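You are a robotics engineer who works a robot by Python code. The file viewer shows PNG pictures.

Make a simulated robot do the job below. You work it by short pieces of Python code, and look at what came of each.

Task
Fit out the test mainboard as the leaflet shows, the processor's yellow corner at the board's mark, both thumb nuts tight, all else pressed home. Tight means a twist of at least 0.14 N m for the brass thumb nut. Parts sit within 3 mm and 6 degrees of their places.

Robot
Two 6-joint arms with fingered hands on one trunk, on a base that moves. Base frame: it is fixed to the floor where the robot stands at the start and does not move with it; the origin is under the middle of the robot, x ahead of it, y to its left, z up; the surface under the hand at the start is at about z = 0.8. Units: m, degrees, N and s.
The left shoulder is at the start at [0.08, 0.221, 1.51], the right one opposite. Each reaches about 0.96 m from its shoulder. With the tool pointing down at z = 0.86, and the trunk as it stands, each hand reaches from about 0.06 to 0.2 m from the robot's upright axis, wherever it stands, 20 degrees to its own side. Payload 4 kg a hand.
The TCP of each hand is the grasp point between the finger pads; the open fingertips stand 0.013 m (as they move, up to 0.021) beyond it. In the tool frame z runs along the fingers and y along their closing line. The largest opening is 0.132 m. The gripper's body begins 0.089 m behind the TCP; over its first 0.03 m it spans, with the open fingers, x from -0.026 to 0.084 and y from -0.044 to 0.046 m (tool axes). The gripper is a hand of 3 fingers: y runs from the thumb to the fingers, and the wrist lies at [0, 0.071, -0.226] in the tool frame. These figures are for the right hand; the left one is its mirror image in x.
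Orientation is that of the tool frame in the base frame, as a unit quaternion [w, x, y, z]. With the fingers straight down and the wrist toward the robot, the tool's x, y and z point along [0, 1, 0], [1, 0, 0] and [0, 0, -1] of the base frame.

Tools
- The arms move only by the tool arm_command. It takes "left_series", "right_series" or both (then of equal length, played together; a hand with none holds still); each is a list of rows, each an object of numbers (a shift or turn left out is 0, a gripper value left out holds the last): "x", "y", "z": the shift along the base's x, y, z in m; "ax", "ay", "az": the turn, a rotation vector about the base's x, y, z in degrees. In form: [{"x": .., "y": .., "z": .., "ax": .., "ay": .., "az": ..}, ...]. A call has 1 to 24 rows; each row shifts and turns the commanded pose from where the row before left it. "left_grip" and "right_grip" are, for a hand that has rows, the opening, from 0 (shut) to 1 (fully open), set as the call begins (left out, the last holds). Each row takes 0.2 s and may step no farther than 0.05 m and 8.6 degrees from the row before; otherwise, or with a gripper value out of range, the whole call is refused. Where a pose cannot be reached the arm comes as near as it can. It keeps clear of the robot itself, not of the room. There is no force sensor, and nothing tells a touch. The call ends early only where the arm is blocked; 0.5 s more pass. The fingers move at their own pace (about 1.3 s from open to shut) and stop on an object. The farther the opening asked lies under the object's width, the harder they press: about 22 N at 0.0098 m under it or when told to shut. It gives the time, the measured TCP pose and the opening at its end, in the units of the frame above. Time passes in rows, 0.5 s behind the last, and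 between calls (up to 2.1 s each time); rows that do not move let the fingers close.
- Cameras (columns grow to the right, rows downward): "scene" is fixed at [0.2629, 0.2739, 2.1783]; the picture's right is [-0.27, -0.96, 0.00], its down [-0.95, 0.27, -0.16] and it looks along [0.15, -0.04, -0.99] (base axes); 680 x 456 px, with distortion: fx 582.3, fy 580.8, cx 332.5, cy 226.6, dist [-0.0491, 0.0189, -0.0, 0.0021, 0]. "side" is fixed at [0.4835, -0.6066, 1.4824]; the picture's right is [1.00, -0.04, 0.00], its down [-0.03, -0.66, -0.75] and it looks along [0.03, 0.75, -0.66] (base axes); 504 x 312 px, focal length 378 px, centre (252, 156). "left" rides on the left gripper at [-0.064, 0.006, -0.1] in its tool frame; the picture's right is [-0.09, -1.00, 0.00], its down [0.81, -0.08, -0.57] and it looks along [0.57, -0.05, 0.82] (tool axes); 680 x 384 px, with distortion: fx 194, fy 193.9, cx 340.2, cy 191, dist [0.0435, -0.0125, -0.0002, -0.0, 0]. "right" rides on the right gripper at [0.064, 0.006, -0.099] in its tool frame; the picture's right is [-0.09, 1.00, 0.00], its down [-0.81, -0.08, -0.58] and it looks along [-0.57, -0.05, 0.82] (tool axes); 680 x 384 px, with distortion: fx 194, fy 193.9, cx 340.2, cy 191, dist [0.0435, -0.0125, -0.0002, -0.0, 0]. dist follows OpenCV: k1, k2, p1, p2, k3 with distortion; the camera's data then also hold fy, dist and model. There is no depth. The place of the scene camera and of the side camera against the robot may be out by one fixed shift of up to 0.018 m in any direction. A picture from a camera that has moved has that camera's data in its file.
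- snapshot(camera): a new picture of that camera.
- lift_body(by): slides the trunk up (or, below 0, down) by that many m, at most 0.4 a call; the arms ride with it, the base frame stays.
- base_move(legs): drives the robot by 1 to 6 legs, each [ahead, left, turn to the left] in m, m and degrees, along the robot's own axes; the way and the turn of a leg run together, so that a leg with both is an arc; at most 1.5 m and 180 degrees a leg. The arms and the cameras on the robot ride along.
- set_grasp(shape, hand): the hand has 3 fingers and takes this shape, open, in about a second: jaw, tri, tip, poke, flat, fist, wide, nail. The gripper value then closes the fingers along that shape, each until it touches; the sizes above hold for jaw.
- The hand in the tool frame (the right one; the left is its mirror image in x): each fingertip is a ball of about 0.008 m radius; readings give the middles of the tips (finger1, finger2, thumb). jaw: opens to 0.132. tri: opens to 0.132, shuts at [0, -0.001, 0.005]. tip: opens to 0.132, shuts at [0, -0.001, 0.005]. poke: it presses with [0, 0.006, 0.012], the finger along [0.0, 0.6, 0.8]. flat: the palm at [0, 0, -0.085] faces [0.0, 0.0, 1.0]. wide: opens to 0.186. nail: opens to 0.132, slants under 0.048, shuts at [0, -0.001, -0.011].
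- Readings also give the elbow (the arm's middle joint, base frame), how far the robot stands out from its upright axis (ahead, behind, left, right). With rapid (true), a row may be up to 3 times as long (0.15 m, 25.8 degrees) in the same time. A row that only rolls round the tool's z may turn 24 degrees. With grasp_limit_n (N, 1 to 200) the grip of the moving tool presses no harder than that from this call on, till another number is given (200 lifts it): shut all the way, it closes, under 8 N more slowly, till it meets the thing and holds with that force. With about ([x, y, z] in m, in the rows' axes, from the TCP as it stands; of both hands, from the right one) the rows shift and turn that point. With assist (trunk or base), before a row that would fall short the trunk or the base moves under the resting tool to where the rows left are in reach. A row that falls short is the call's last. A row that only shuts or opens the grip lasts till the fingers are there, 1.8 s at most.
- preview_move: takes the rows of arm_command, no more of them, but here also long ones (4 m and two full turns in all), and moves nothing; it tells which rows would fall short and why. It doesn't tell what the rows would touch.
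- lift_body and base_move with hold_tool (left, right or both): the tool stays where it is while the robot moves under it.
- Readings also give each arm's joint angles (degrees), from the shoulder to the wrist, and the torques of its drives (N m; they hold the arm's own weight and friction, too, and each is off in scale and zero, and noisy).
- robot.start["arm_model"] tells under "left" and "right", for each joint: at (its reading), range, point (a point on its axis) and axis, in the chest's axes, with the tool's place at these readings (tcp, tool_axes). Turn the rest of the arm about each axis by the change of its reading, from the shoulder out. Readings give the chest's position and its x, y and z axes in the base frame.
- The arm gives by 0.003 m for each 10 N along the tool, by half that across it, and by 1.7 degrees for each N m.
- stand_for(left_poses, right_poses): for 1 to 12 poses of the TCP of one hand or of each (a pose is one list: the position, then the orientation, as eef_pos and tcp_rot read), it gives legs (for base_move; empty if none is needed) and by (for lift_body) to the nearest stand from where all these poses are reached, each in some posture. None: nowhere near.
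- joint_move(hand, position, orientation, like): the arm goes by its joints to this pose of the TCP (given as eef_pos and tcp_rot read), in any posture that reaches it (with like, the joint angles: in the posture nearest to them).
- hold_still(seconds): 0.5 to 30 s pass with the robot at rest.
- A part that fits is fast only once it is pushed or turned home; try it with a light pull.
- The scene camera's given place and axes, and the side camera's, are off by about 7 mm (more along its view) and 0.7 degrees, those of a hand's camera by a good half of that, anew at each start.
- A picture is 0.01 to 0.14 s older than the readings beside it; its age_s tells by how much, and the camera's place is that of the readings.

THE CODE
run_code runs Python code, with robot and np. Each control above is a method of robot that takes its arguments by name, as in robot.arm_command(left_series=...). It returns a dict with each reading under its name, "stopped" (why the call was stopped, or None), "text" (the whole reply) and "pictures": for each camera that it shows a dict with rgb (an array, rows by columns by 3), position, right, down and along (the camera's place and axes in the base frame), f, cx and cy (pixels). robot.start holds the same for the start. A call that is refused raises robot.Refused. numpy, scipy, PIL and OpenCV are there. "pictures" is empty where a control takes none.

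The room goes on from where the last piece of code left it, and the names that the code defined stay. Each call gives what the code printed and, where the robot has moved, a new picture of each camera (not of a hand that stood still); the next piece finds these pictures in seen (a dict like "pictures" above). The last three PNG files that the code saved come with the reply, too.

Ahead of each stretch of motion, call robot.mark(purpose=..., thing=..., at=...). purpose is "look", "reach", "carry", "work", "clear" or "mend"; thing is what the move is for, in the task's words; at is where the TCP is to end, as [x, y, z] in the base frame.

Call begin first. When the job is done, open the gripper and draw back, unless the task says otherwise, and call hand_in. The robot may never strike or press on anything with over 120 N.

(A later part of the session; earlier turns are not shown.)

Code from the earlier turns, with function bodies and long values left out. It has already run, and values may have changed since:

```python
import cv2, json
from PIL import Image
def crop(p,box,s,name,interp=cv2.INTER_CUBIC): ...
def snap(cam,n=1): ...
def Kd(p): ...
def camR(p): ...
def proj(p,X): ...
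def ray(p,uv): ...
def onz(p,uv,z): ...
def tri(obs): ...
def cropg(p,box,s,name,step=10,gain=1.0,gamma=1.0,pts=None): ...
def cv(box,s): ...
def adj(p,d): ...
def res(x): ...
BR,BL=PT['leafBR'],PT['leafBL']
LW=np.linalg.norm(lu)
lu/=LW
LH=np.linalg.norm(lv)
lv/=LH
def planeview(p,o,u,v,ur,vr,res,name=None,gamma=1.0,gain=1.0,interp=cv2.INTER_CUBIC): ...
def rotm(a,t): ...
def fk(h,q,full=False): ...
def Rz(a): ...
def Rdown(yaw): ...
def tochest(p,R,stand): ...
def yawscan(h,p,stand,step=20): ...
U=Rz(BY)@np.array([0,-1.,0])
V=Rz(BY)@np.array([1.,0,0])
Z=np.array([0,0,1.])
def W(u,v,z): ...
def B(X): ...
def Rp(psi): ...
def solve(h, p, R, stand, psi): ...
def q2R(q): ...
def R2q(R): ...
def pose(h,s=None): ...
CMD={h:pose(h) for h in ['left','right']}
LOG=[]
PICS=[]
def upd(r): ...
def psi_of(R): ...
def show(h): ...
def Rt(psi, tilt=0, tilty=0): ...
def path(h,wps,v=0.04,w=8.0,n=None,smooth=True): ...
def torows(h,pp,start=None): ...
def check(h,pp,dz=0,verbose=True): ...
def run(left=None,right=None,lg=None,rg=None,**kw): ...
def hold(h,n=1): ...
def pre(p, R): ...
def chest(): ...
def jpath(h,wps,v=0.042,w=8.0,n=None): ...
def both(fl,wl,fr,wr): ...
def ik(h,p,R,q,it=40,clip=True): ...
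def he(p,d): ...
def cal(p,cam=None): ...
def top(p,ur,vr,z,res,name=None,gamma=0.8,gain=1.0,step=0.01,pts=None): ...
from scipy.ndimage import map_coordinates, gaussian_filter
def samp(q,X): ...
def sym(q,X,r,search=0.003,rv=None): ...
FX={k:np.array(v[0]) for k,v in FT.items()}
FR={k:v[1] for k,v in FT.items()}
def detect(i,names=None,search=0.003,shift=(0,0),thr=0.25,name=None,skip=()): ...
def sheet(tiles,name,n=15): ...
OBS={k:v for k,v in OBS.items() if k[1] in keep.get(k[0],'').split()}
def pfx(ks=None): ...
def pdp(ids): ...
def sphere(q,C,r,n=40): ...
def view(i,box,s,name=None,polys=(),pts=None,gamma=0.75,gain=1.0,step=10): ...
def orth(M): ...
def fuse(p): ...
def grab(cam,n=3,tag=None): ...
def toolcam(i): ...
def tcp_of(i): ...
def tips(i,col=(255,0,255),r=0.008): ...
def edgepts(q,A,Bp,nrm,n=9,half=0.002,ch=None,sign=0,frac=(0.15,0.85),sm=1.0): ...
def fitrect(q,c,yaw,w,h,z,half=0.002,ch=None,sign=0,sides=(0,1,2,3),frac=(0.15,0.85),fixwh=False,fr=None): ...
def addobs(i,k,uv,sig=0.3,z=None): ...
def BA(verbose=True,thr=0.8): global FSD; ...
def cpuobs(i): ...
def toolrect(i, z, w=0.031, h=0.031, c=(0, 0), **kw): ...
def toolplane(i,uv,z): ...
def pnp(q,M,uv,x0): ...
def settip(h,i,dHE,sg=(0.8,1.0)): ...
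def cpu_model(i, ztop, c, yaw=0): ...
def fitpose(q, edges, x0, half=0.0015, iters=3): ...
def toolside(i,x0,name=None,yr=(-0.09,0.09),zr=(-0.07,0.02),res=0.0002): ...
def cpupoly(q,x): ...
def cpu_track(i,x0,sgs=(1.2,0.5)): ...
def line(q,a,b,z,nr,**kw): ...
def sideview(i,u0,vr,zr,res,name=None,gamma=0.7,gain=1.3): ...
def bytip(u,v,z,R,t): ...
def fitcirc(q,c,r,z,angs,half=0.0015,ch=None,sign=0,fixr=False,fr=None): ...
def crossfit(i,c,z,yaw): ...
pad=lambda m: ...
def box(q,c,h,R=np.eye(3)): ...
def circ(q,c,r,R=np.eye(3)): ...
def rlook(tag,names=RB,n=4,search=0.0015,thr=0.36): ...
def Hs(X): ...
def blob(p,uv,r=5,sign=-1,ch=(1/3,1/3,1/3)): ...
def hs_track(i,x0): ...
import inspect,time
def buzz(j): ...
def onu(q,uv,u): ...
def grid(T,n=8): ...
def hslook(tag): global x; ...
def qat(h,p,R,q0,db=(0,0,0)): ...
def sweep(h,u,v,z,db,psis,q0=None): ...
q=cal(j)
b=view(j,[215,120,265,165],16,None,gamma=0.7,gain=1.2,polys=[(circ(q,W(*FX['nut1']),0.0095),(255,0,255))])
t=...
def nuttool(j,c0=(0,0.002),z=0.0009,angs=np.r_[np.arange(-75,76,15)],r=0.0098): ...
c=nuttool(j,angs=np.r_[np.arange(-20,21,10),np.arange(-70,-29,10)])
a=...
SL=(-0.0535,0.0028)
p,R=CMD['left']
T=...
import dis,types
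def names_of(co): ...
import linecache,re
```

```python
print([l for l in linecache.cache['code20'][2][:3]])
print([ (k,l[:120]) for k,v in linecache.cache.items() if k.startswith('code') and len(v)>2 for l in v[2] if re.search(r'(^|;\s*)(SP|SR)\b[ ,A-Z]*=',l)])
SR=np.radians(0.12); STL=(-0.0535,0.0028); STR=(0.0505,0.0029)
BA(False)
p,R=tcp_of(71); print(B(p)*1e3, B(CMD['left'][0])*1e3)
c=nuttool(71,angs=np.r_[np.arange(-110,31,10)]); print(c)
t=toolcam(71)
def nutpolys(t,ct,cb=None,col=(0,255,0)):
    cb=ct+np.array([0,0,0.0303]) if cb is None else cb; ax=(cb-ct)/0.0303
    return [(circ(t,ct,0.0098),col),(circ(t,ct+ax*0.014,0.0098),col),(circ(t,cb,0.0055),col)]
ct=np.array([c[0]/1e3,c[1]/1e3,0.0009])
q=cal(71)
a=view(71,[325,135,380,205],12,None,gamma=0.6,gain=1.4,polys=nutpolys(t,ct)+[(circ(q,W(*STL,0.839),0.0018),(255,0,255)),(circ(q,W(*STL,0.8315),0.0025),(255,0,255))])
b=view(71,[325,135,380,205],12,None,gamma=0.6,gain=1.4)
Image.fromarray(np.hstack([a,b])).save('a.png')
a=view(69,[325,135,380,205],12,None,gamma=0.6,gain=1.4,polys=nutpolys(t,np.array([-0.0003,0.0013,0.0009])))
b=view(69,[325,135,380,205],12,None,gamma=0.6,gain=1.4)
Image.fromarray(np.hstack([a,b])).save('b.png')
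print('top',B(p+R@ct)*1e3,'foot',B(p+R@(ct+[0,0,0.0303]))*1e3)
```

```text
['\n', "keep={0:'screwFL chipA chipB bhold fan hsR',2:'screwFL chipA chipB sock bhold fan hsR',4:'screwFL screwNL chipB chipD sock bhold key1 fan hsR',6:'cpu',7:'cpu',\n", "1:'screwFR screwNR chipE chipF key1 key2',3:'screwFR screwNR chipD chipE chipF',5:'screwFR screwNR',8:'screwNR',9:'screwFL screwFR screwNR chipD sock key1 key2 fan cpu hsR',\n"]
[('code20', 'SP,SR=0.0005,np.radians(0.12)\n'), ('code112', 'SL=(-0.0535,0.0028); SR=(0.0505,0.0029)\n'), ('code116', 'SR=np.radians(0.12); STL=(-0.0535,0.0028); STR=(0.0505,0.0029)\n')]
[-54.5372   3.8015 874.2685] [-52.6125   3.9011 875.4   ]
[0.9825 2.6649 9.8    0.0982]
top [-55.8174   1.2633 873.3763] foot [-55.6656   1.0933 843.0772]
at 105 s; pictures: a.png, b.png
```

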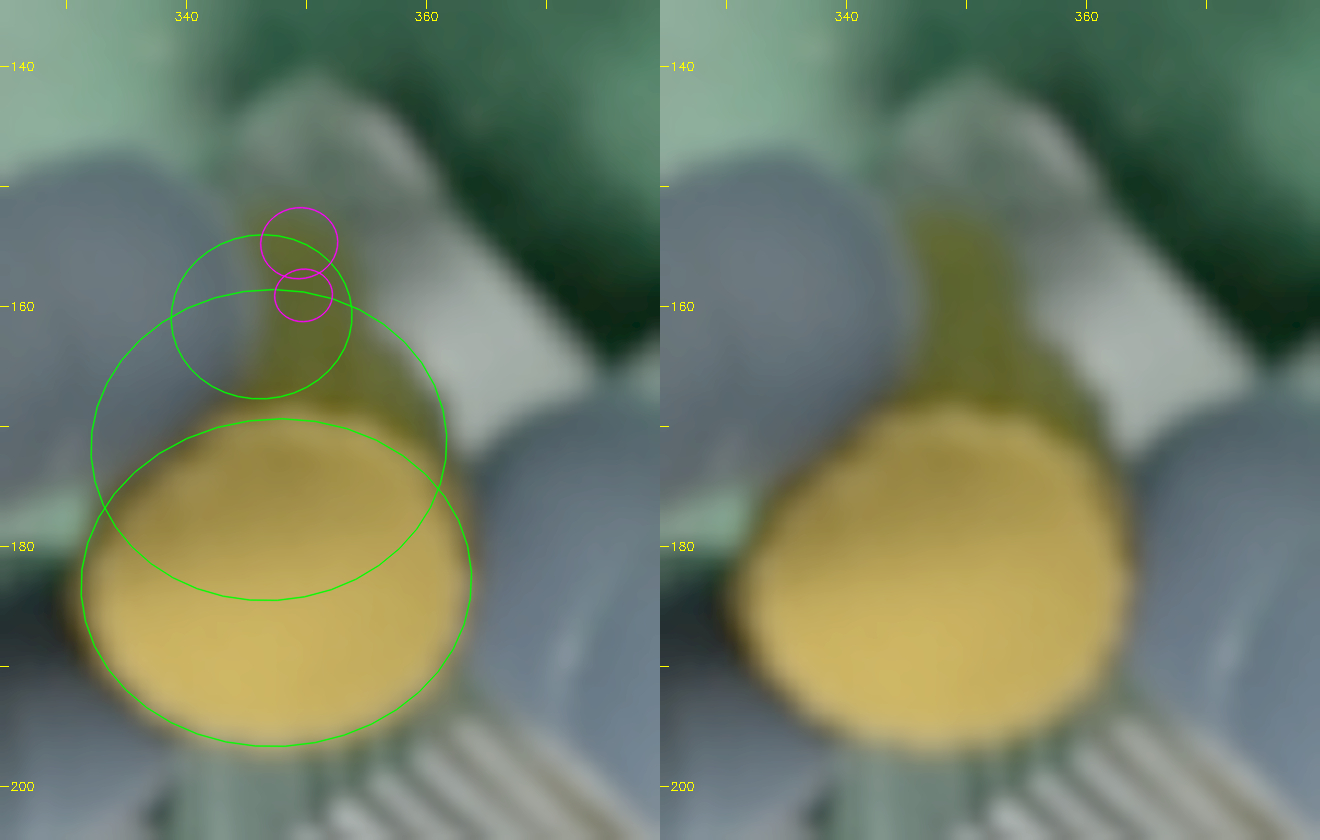

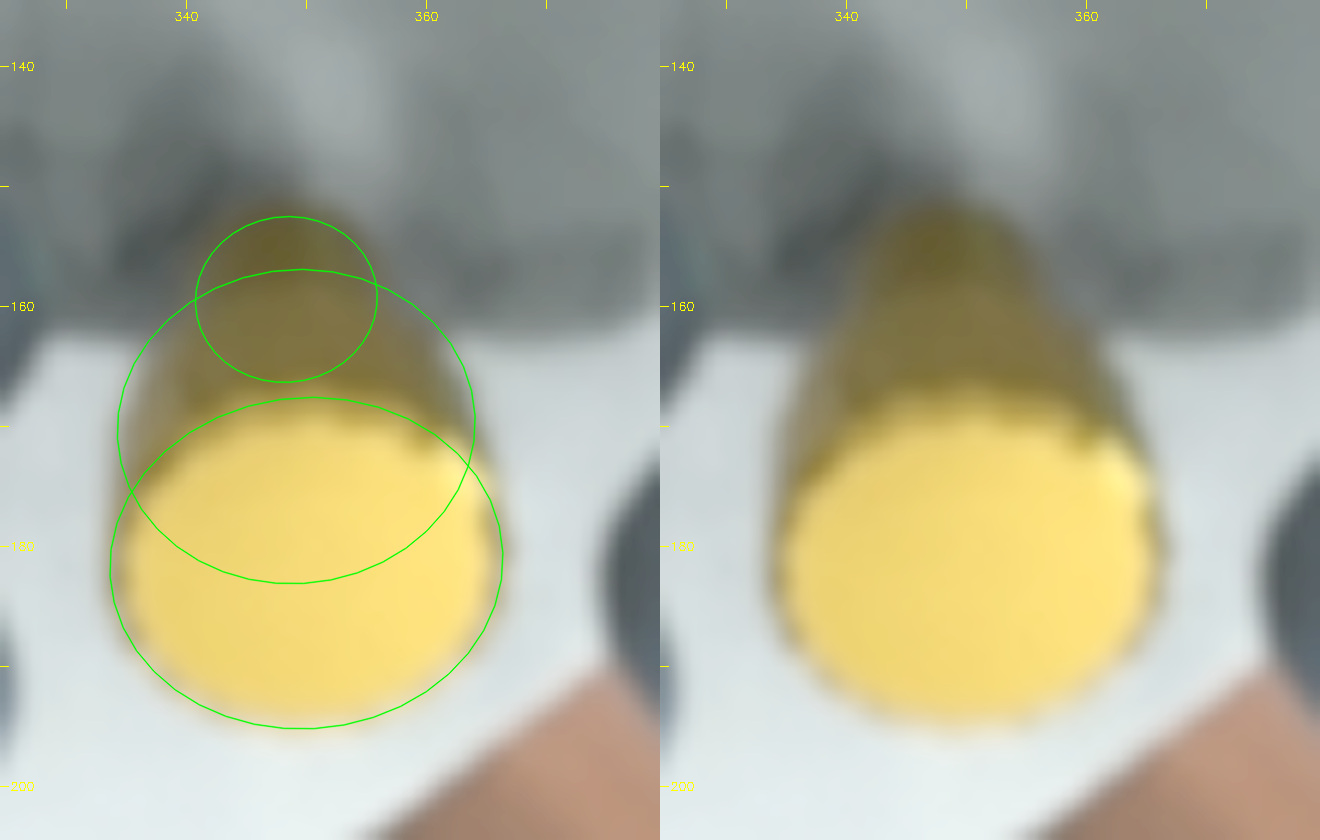

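```python
c=nuttool(71,z=-0.0003,angs=np.r_[np.arange(-110,31,10)]); nt=np.array([c[0]/1e3,c[1]/1e3,-0.0003]); print(nt*1e3)
CMD['left']=tcp_of(71); R1=Rt(133)
p1=bytip(*STL,0.8715,R1,nt); p2=bytip(*STL,0.8660,R1,nt)
print((B(p1)-B(CMD['left'][0]))*1e3)
run(left=[(p1,R1),((p1+p2)/2,R1),(p2,R1)])
FARN=['chipA','chipB','chipC','cap1','cap2','cap3','cap4','cap5']
def nlook(tag,names,n=8):
    j=grab('left',n=n,tag=tag); T=detect(j,names,search=0.002,thr=0.3); BA(False); p,R=tcp_of(j)
    c=nuttool(j,z=-0.0003,angs=np.r_[np.arange(-110,31,10)]); ct=np.array([c[0]/1e3,c[1]/1e3,-0.0003])
    print('tcp',B(p)*1e3,'cmd',B(CMD['left'][0])*1e3,'nut in tool',c,'nut top',B(p+R@ct)*1e3)
    if T: sheet(T,'b.png')
    return j
j=nlook('nut2 on stud',FARN); show('left')
a=view(71,[325,135,380,205],12,None,gamma=0.6,gain=1.4); b=view(j,[325,135,380,205],12,None,gamma=0.6,gain=1.4)
Image.fromarray(np.hstack([a,b])).save('a.png')
```

```text
[ 0.0881  2.8754 -0.3   ]
[ 3.08    1.024  -3.0685]
72 left chipA(0.6,0.1|0.18) chipB(0.5,-0.1|0.06) chipC(0.8,0.0|0.14) cap1(0.5,-0.4|0.01) cap2(0.5,-0.3|0.00) cap3(0.7,-0.2|0.01) cap4(0.4,-0.2|0.01) cap5(0.6,-0.5|0.00)
tcp [-51.4139   4.8361 865.8205] cmd [-51.4572   4.8255 865.7   ] nut in tool [-0.0823  2.8375  9.8     0.1092] nut top [-53.5495   2.9679 866.1322]
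left t 106.9 uvz [-0.0511  0.0047  0.8663] psi 132.8 zax [-0.0035 -0.0028] w 0.0113 
   meas-cmd mm [ 0.4 -0.1  0.6] rot [ 0.14  0.22 -0.24] q [-24.6, -15.9, 0.0, 92.5, 21.8, -41.0, 145.5] tq [1.15, 4.91, -0.73, 7.5, 0.38, 0.08, 0.45] 
   tips [[-0.0111, 0.0129, 0.0051], [0.0126, 0.0129, 0.0052], [-0.0003, -0.0144, 0.0039]] chest [0.2079, -0.0071, 1.5788]
at 107 s; pictures: scene, left, side, b.png, a.png
```

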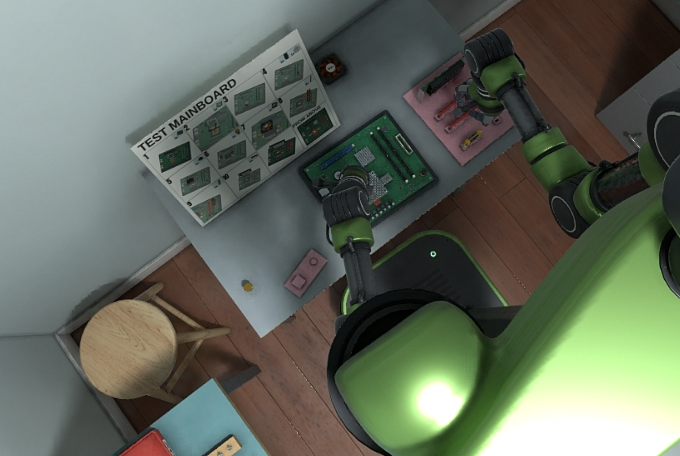

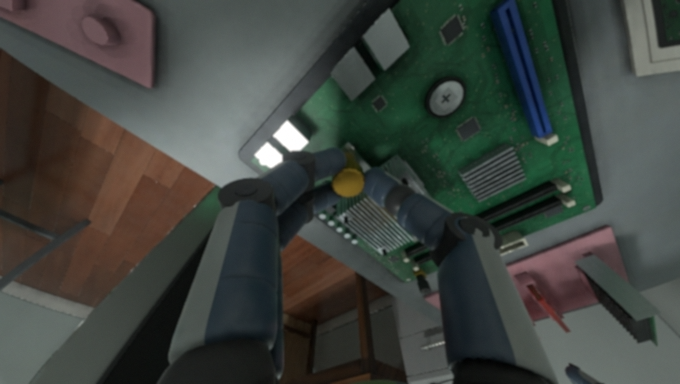

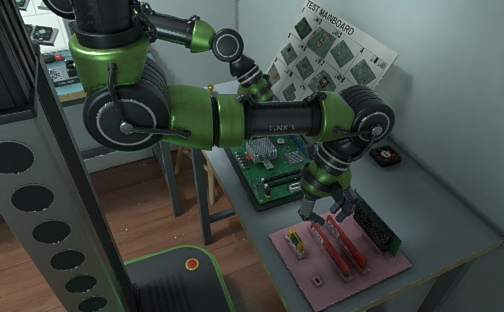

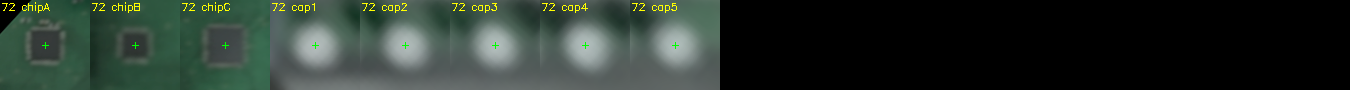

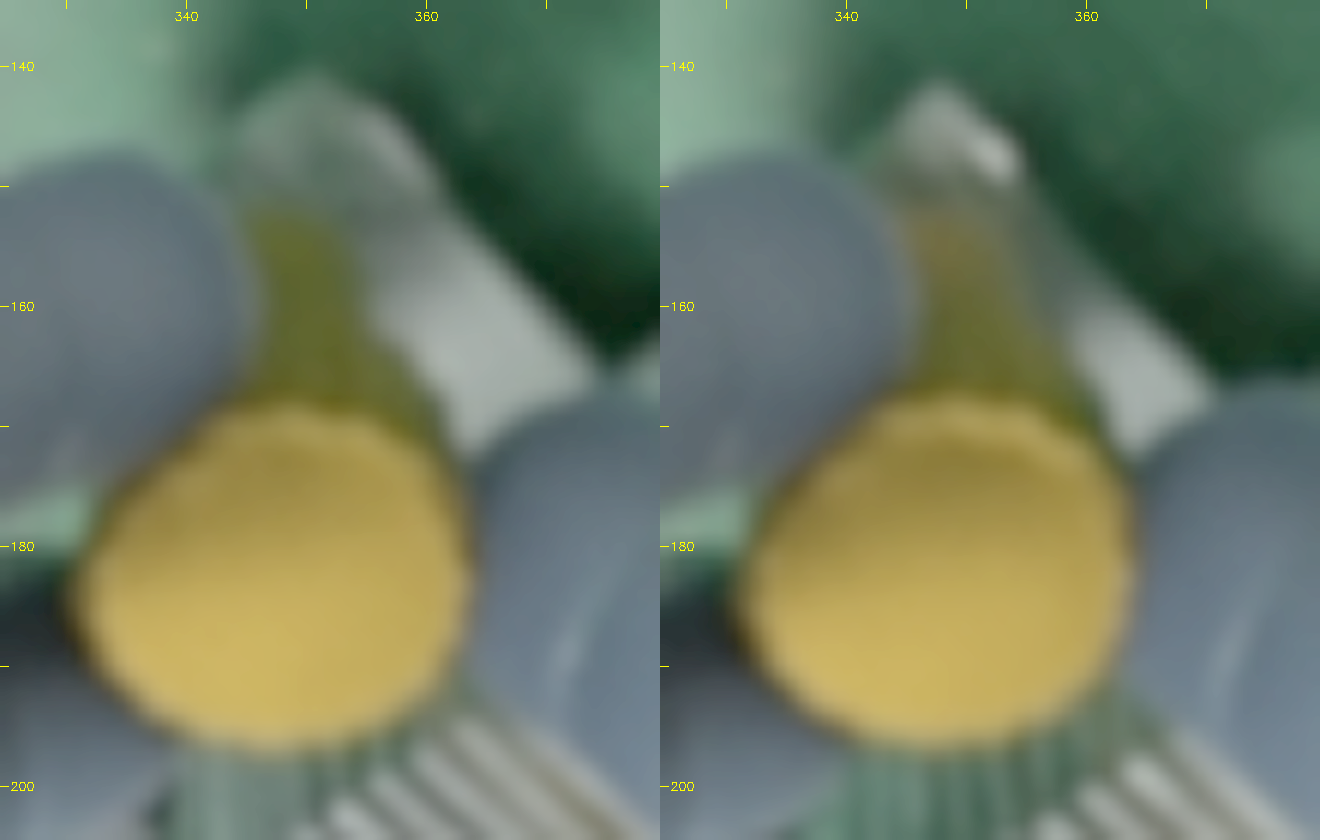

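```python
p,R=CMD['left']
run(left=[(p-Z*0.0018,R),(p-Z*0.0036,R)])
j=nlook('nut2 lower',FARN); show('left')
a=view(72,[325,135,380,205],12,None,gamma=0.6,gain=1.4); b=view(j,[325,135,380,205],12,None,gamma=0.6,gain=1.4)
Image.fromarray(np.hstack([a,b])).save('a.png')
```

```text
73 left chipA(-0.5,0.4|0.13) chipB(-0.7,0.7|0.06) chipC(-1.0,0.3|0.14) cap1(-1.1,1.4|0.01) cap2(-1.2,1.5|0.00) cap3(-1.3,1.4|0.00) cap4(-1.4,1.5|0.01) cap5(-1.5,1.3|0.00)
tcp [-51.2675   5.2844 864.8694] cmd [-51.4572   4.8255 862.1   ] nut in tool [0.443  2.9802 9.8    0.1081] nut top [-53.1526   2.9352 865.1781]
left t 107.6 uvz [-0.0521  0.0068  0.8637] psi 132.8 zax [-0.0039 -0.0008] w 0.0107 
   meas-cmd mm [-0.7  2.   1.6] rot [ 0.2   0.12 -0.24] q [-24.7, -15.7, 0.0, 92.2, 21.9, -40.8, 145.5] tq [1.46, 4.23, -0.36, 5.96, 0.57, 0.08, 0.45] 
   tips [[-0.0111, 0.0129, 0.0051], [0.0126, 0.0129, 0.0052], [-0.0003, -0.0144, 0.0039]] chest [0.2069, -0.0081, 1.5795]
at 108 s; pictures: scene, side, b.png, a.png
```

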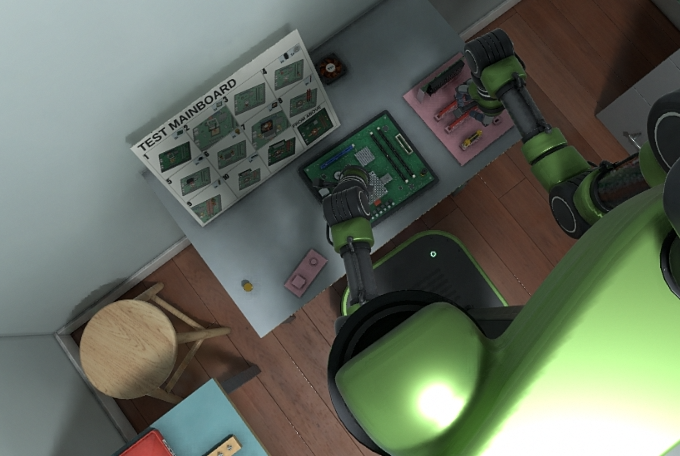

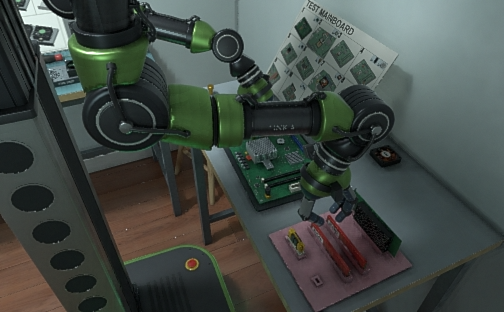

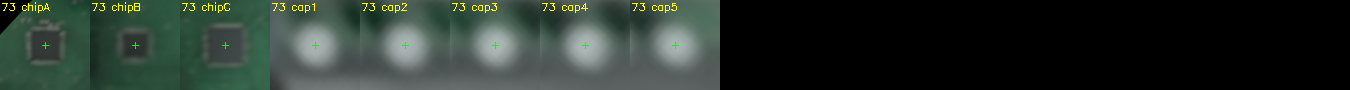

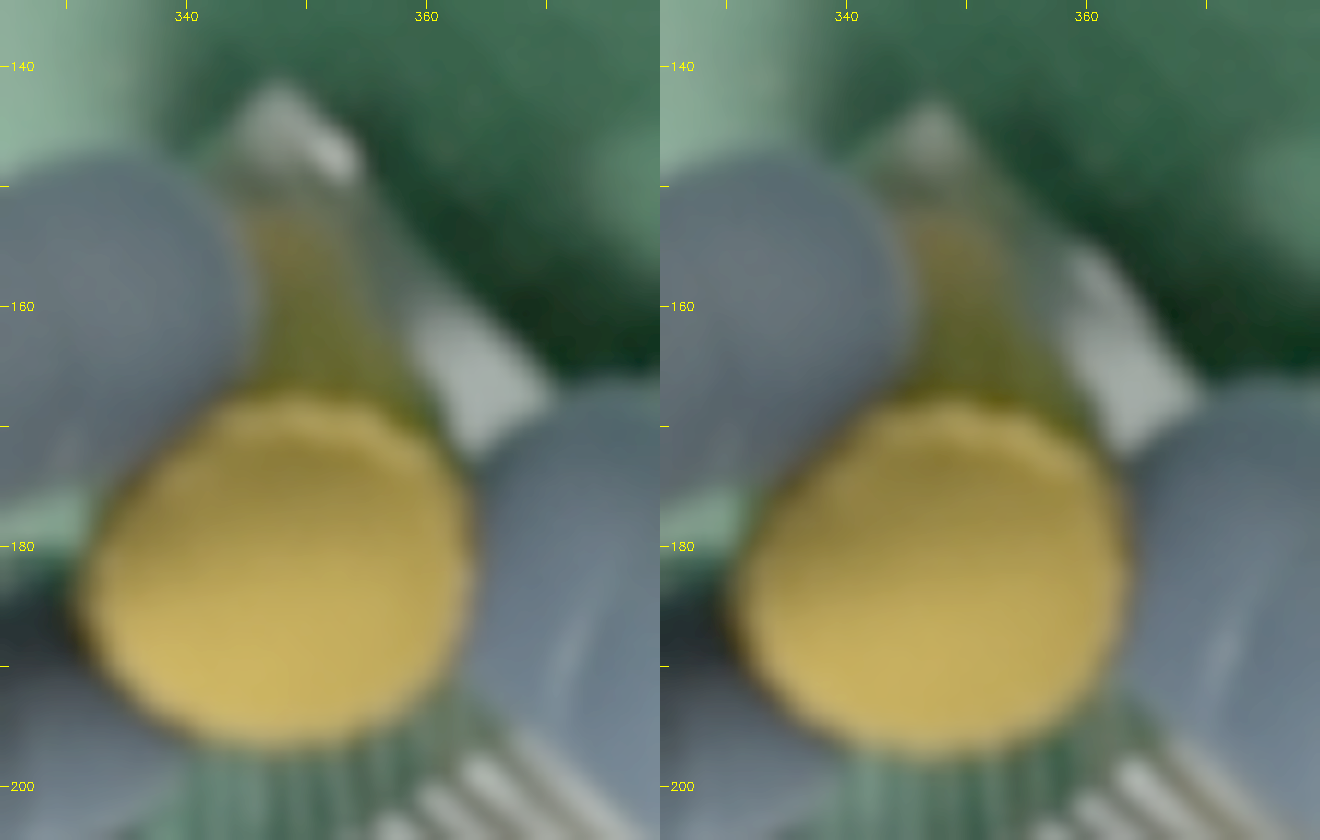

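```python
def turnpath(st,ps0,ps1,z0,z1,nt,tiltf=None,step=8.4,off=(0,0)):
    n=int(np.ceil(abs(ps1-ps0)/step)); out=[]
    for k in range(1,n+1):
        ps=ps0+(ps1-ps0)*k/n; R=Rt(ps,tiltf(ps) if tiltf else 0); g=np.array([nt[0],nt[1],0.0045])
        out.append((bytip(st[0]+off[0],st[1]+off[1],z0+(z1-z0)*k/n-0.0045,R,g),R))
    return out
tiltL=lambda ps:float(2.2*np.exp(-((ps+29)/32.)**2))
pp=turnpath(STL,133,24,0.8635,0.8630,nt,tiltL)
if check('left',pp):
    robot.mark(purpose='work',thing='brass thumb nut',at=[float(x) for x in pp[-1][0]])
    run(left=pp); show('left')
    j=grab('left',n=8,tag='nut2 turn1'); print(nuttool(j,z=-0.0003,angs=np.r_[np.arange(-110,31,10)]))
    T=detect(j,['chipA','chipB','chipC','screwFL','screwNL','cap0','cap1','cap2','cap3','cap4','cap5'],search=0.002,thr=0.3); sheet(T,'b.png')
    Image.fromarray(PICS[j]['rgb']).resize((1360,768),Image.LANCZOS).save('a.png')
```

```text
left n 13 ok min [ -23.  -15.   76.   28. -106.   46.] max [-17.   0.  92.  41. -45. 133.] end [ -21.    0.   76.   28. -106.   46.] e 0.0000
left t 110.8 uvz [-0.0517 -0.0011  0.8639] psi 24.1 zax [ 0.0058 -0.0026] w 0.0107 
   meas-cmd mm [ 0.5 -1.3  0.9] rot [-0.46  0.13  0.09] q [-20.6, 0.4, 0.0, 76.8, 28.2, -105.9, 45.5] tq [0.48, 9.68, -0.7, 6.24, 0.95, -0.49, -0.04] 
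   tips [[-0.0116, 0.014, 0.0046], [0.0122, 0.0144, 0.0044], [-0.0002, -0.0134, 0.004]] chest [0.2078, -0.0068, 1.5783]
[0.2721 3.6658 9.8    0.2103]
74 left chipA(0.7,-1.2|0.14) chipB(0.7,-1.1|0.08) chipC!(-2.0,-2.0|2.00) screwFL(0.8,-1.3|0.03) screwNL(1.6,0.5|0.08) cap0(0.8,-0.8|0.01) cap1(0.7,-0.9|0.01) cap2(0.6,-0.8|0.02) cap3(0.6,-1.0|0.01) cap4(0.6,-1.0|0.01) cap5(0.6,-1.0|0.01)
at 111 s; pictures: scene, left, side, b.png, a.png
```

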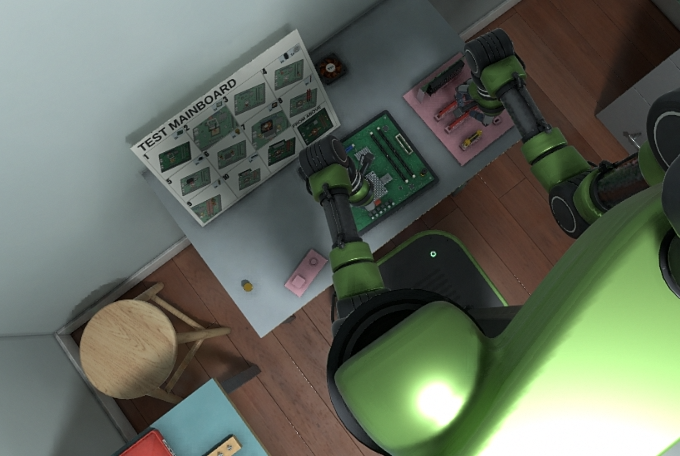

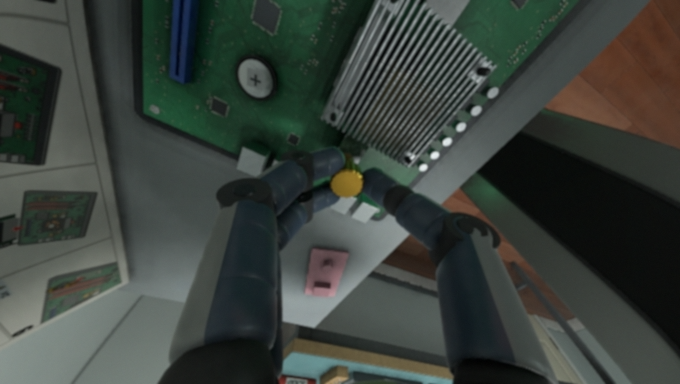

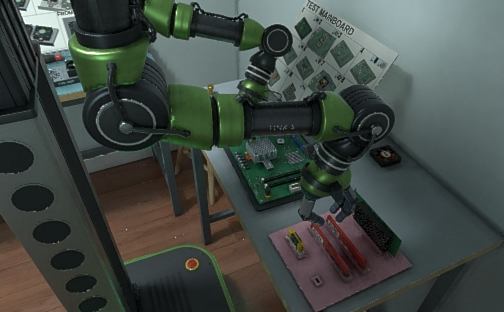

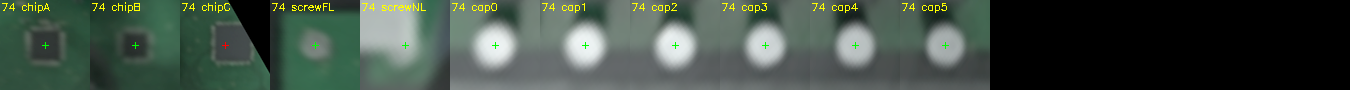

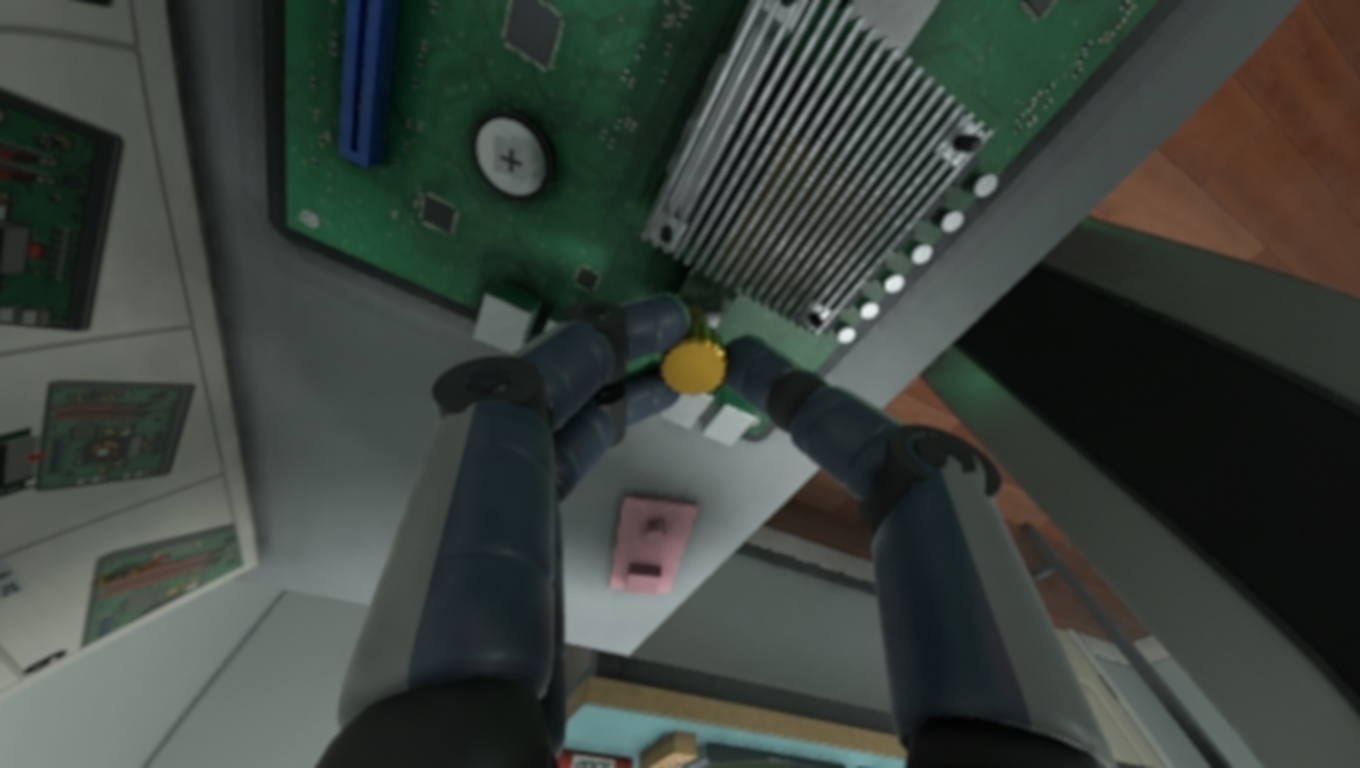

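```python
OBS.pop((74,'screwNL'),None); BA(False)
def nutz(j,st):
    p,R=tcp_of(j); c=nuttool(j,c0=(0,0.003),z=-0.0003,angs=np.r_[np.arange(-110,31,10)]); X=p+R@np.array([c[0]/1e3,c[1]/1e3,-0.0003]); C=cal(j)['position']; d=X-C
    S=W(st[0],st[1],0); t=((S-C)[:2]@d[:2])/(d[:2]@d[:2]); Y=C+d*t
    print(j,'psi %.0f'%psi_of(R),'tcp',np.round(B(p)*1e3,1),'nut tool',np.round(c[:2],2),'top@tool z',np.round(B(X)*1e3,1),'on axis',np.round(B(Y)*1e3,1))
for i in (72,73,74): nutz(i,STL)
print([ (r['time'],r['left_joint torques'][-1]) for r in LOG[-8:]])
a=view(73,[325,135,380,205],12,None,gamma=0.7,gain=1.2); b=view(74,[325,135,380,205],12,None,gamma=0.7,gain=1.2)
Image.fromarray(np.hstack([a,b])).save('a.png')
```

```text
72 psi 133 tcp [-51.4   4.9 865.8] nut tool [-0.05  2.89] top@tool z [-53.5   3.  866.1] on axis [-53.4   2.9 865.9]
73 psi 133 tcp [-51.2   5.3 864.9] nut tool [0.44 3.02] top@tool z [-53.1   2.9 865.2] on axis [-53.3   3.1 865.6]
74 psi 24 tcp [-52.   -0.2 864.7] nut tool [0.28 3.72] top@tool z [-53.8   3.1 865. ] on axis [-53.7   3.1 865.1]
[(94.0, 0.37), (98.7, 0.23), (99.9, 0.29), (101.0, 0.25), (105.1, 0.25), (106.9, 0.45), (107.6, 0.45), (110.8, -0.04)]
at 111 s; pictures: a.png
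```

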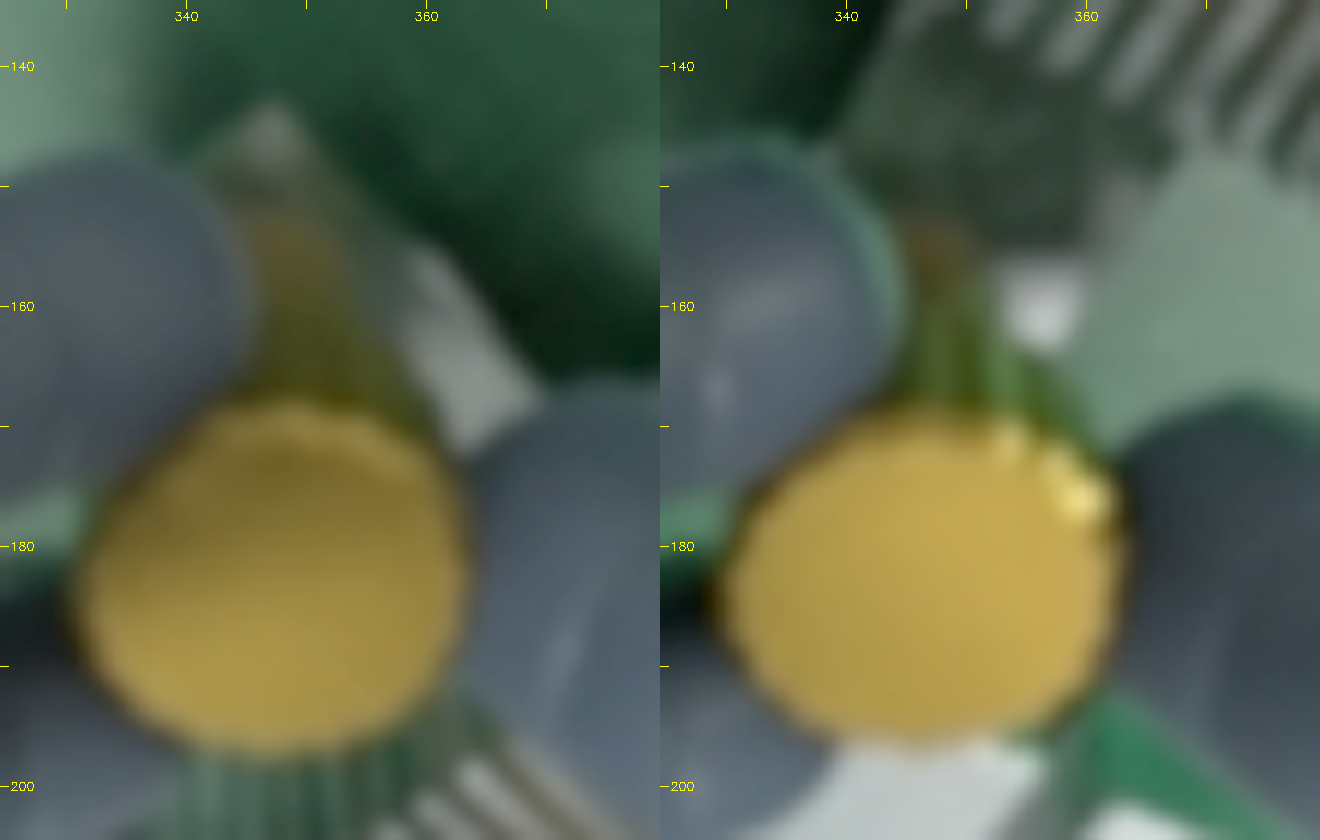

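```python
nt=np.array([0.0002,0.0032,-0.0003])
pp=turnpath(STL,24,-175,0.8630,0.8625,nt,tiltL)
if check('left',pp):
    run(left=pp); show('left')
    j=grab('left',n=8,tag='nut2 turn2')
    T=detect(j,['chipA','chipB','chipC','screwFL','screwNL','cap0','cap1','cap2','cap3','cap4','cap5','screwNR','chipD','chipF'],search=0.002,thr=0.3); sheet(T,'b.png')
    Image.fromarray(PICS[j]['rgb']).resize((1360,768),Image.LANCZOS).save('a.png')
```

```text
left n 24 ok min [ -41.  -14.   74.  -41. -115. -122.] max [-22.   3.  91.  24. -50.  39.] end [ -37.  -14.   91.  -34.  -50. -122.] e 0.0000
left t 116.3 uvz [-0.0529  0.0044  0.864 ] psi -174.8 zax [-0.0044 -0.0009] w 0.01 
   meas-cmd mm [ 1.1 -1.6  1.5] rot [0.22 0.13 0.15] q [-37.6, -14.2, 0.0, 90.9, -34.6, -50.8, -121.2] tq [1.98, 5.63, -0.55, 7.54, 0.01, 0.35, 0.35] 
   tips [[-0.0119, 0.0124, 0.0056], [0.0127, 0.0132, 0.0051], [-0.0002, -0.0144, 0.0042]] chest [0.2057, -0.0082, 1.5792]
75 left chipA(0.9,-1.2|0.10) chipB(0.7,-1.1|0.10) chipC!(-2.6,1.4|0.31) screwFL(1.1,-1.3|0.02) screwNL(1.2,-0.5|0.00) cap0(0.6,-0.9|0.02) cap1(-1.5,-0.4|0.15) cap2(0.2,1.8|0.09) cap3(-2.4,-0.8|0.12) cap4(-1.9,-0.6|0.18) cap5!(2.7,2.1|0.09) screwNR!(2.7,-1.5|0.03) chipD!(-1.8,0.3|0.41) chipF(1.0,-0.2|0.29)
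at 116 s; pictures: scene, left, side, b.png, a.png
```

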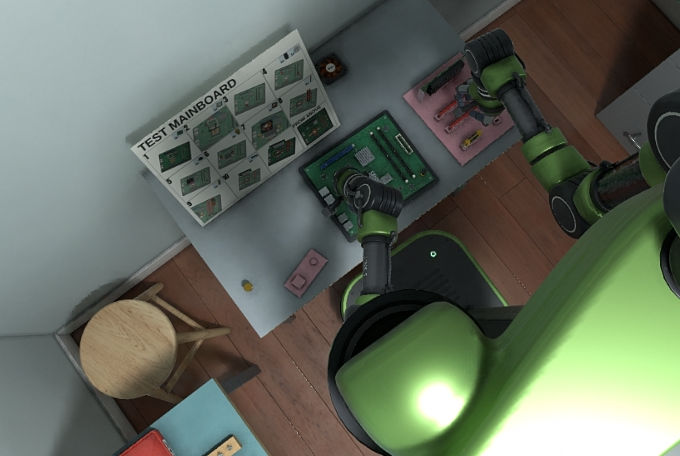

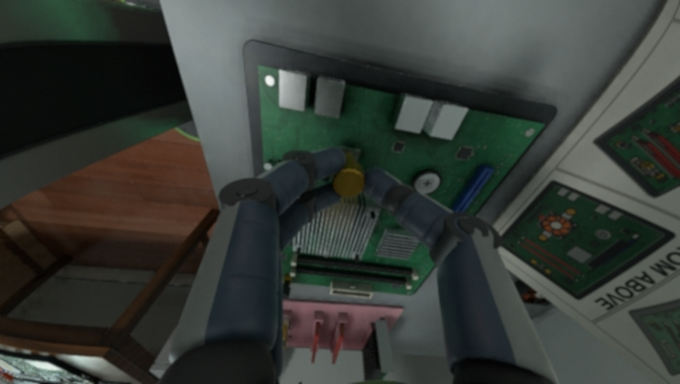

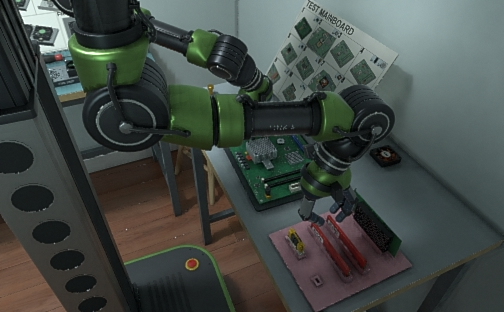

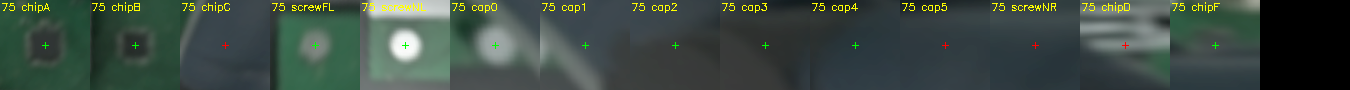

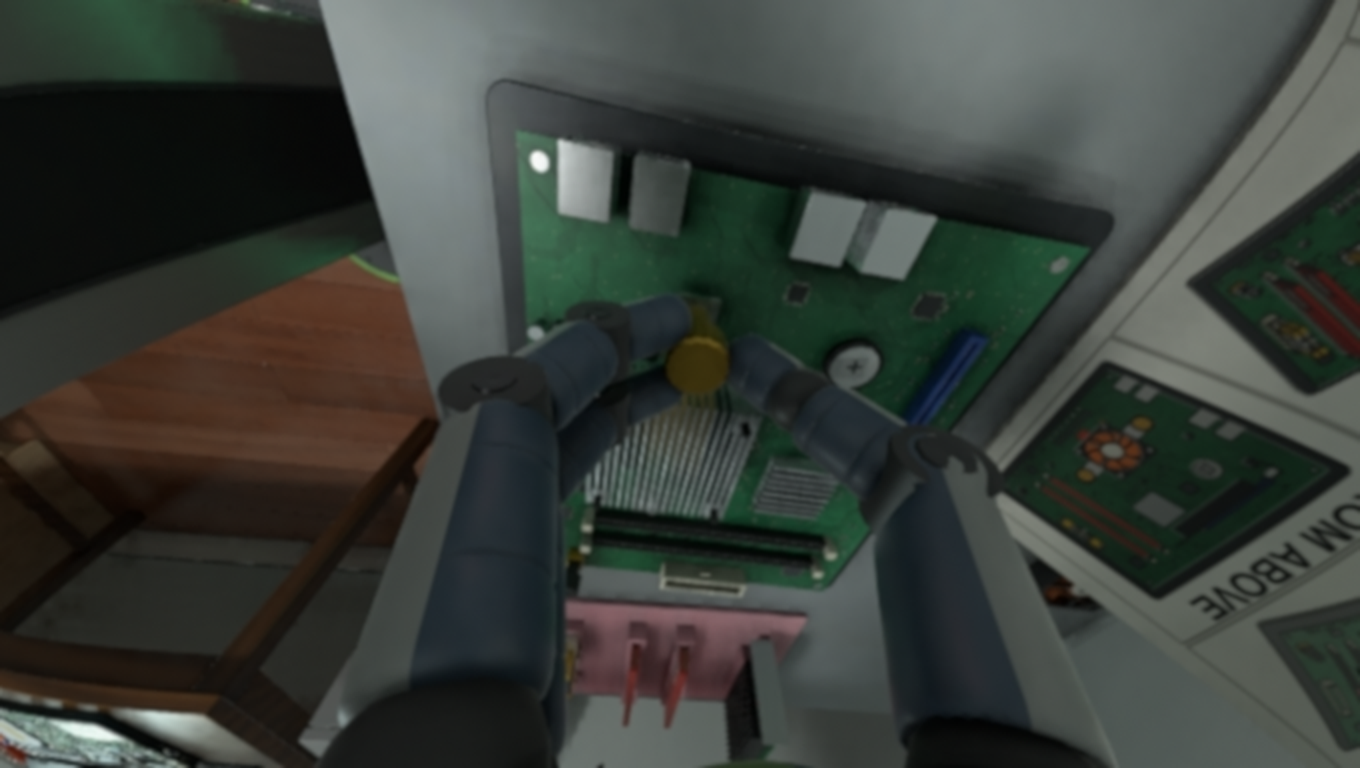

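```python
for k in ['cap1','cap2','cap3','cap4','chipF']: OBS.pop((75,k),None)
BA(False); nutz(75,STL)
a=view(73,[325,135,380,205],12,None,gamma=0.7,gain=1.2); b=view(75,[325,135,380,205],12,None,gamma=0.6,gain=1.6)
Image.fromarray(np.hstack([a,b])).save('a.png')
js=grab('side',n=12,tag='nut side'); uv=proj(cal(js),W(*STL,0.845)); print(uv)
bx=[int(uv[0])-25,int(uv[1])-25,int(uv[0])+35,int(uv[1])+25]
view(js,bx,14,'b.png',gamma=0.7,gain=1.2,polys=[(circ(cal(js),W(*STL,0.864),0.0098),(255,0,255))])
```

```text
75 psi -175 tcp [-53.4   5.8 864.6] nut tool [-0.15  2.66] top@tool z [-53.3   3.1 865. ] on axis [-53.6   3.  865.4]
[253.2837 136.5572]
at 116 s; pictures: a.png, b.png
```

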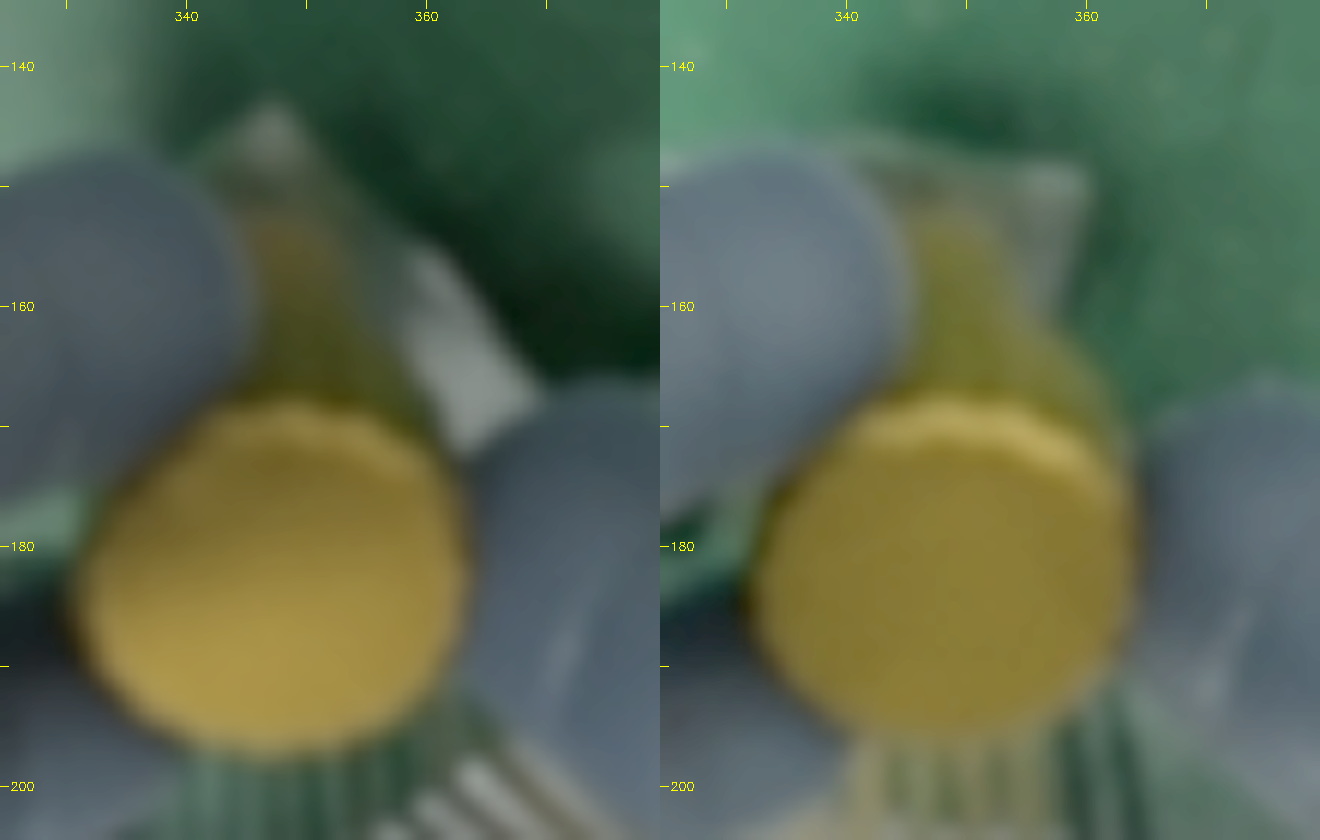

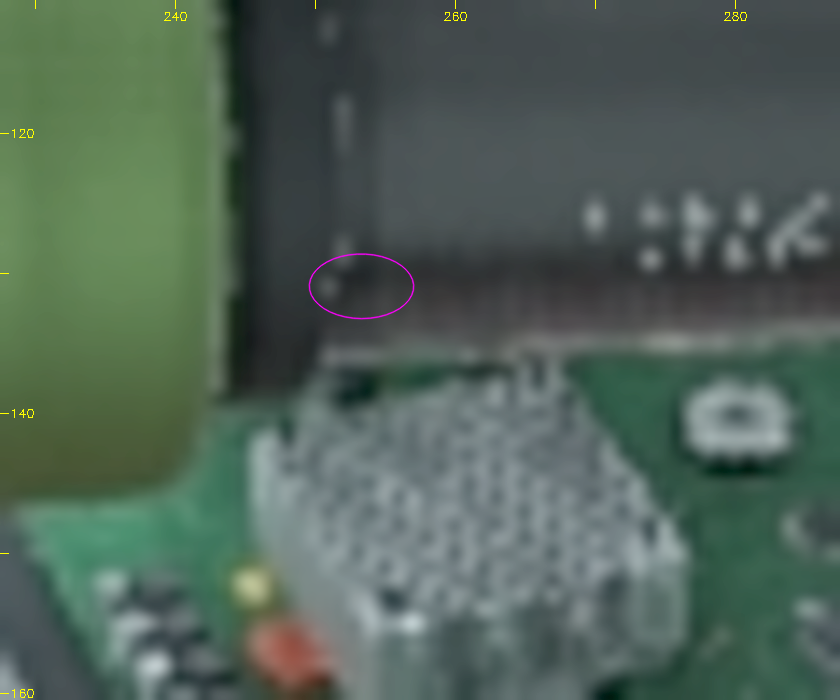

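```python
Rw=np.c_[U,V,Z]; ims=[]
for i in (72,74,75):
    q=cal(i); p,R=tcp_of(i)
    polys=[(box(q,W(-0.0466,0.0025,0.8298),[0.016,0.0097,0.0017],Rw),(255,0,255)),(circ(q,W(-0.0535,0.003,0.8353),0.0058),(0,255,0)),(circ(q,W(-0.0535,0.003,0.8315),0.0058),(0,255,255))]
    ims.append(np.vstack([view(i,[330,135,370,172],12,None,gamma=0.6,gain=1.6,polys=polys),view(i,[330,135,370,172],12,None,gamma=0.6,gain=1.6)]))
Image.fromarray(np.hstack(ims)).save('a.png')
print(BL,LW,LH)
# leaflet panel 6 from the best pictures
best=[]
for i,p in enumerate(PICS):
    if p['cam'] in('left','right','scene'):
        q=cal(i); X=BL+lu*LW*0.375+lv*LH*0.45; uv=proj(q,X); uv2=proj(q,X+lv*0.01); uv3=proj(q,X+lu*0.01)
        if 0<uv[0]<680 and 0<uv[1]<q['rgb'].shape[0]: best.append((round(float(abs(np.cross(uv2-uv,uv3-uv)))**0.5/10,2),i,p['cam']))
print(sorted(best)[::-1][:12])
```

```text
[0.5665 0.526  0.8069] 0.41520190462364415 0.2994342512856978
[(1.28, 46, 'left'), (0.56, 4, 'left'), (0.53, 0, 'left'), (0.45, 2, 'left'), (0.39, 12, 'scene'), (0.39, 11, 'scene'), (0.39, 9, 'scene')]
at 116 s; pictures: a.png
```

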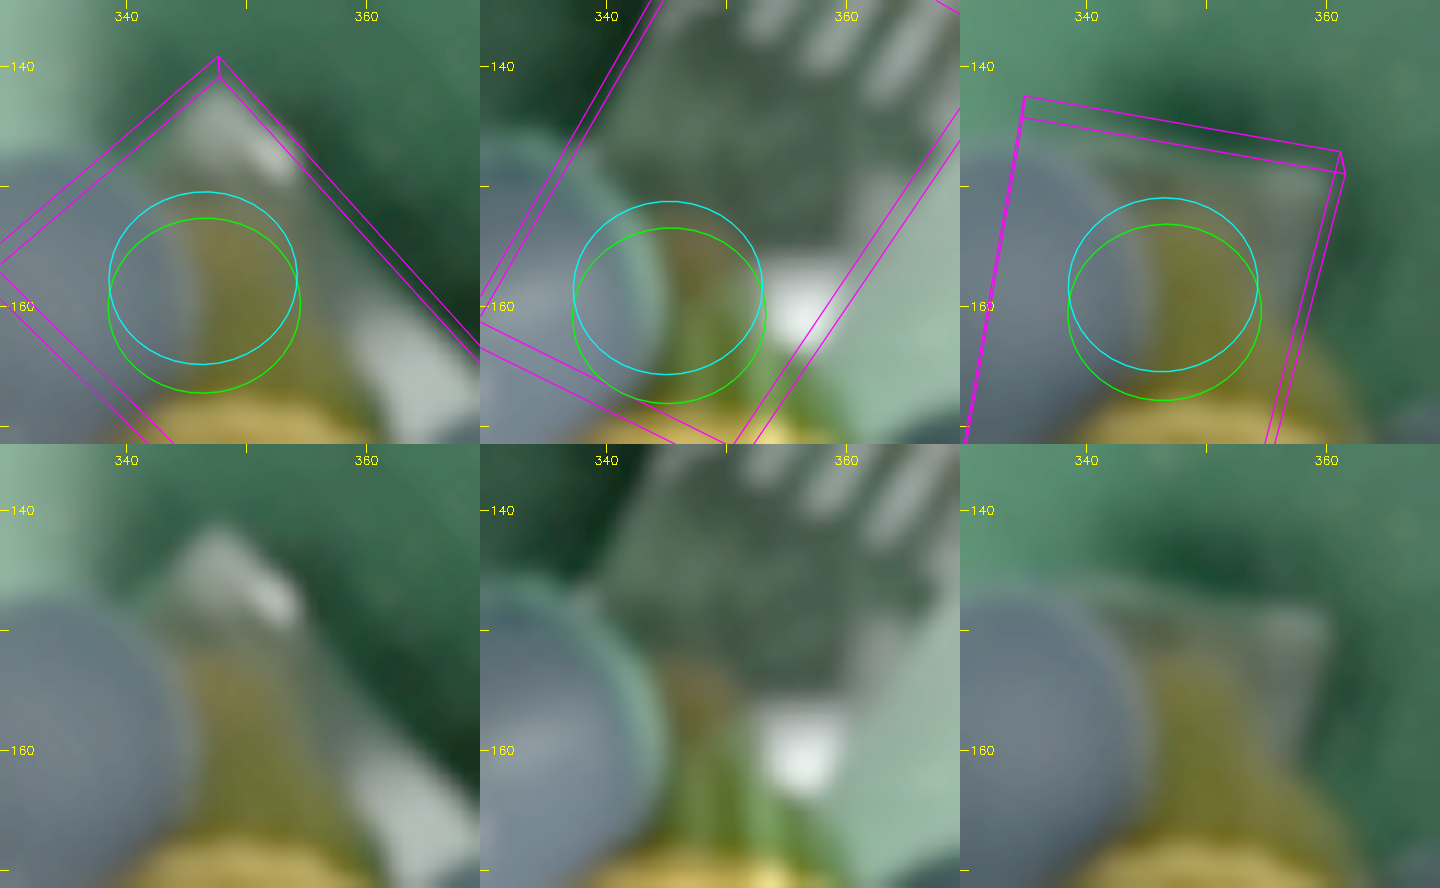

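```python
import matplotlib
def unwrap(j,z=-0.0003,rr=(0.006,0.013)):
    c=nuttool(j,c0=(0,0.003),z=z,angs=np.r_[np.arange(-110,31,10)]); t=toolcam(j)
    a=np.radians(np.arange(-200,160,0.3)); r=np.linspace(*rr,70)
    X=np.stack([c[0]/1e3+r[:,None]*np.cos(a),c[1]/1e3+r[:,None]*np.sin(a),z+0*r[:,None]*a],-1)
    I,ok=samp(t,X); return I
rows=[]
for i in (70,71,72,73,74,75):
    I=unwrap(i).astype(np.float32); G=I[...,0]+I[...,1]
    H=gaussian_filter(G,(1,3))-gaussian_filter(G,(1,25)); H=np.clip(128+H/np.std(H)*50,0,255)
    im=np.vstack([np.clip((I/I.max())**0.7*255,0,255),np.repeat(H[...,None],3,2)]).astype(np.uint8).copy(); cv2.putText(im,str(i),(2,14),0,0.5,(255,0,255),1)
    for k in range(0,1200,50): im[:4,k]=(255,255,0)
    rows.append(im)
Image.fromarray(np.vstack(rows)).save('a.png')
```

```text
Traceback (most recent call last):
  File "code124", line 1, in <module>
    import matplotlib
ModuleNotFoundError: No module named 'matplotlib'
at 116 s; pictures: none, as the robot has not moved
```

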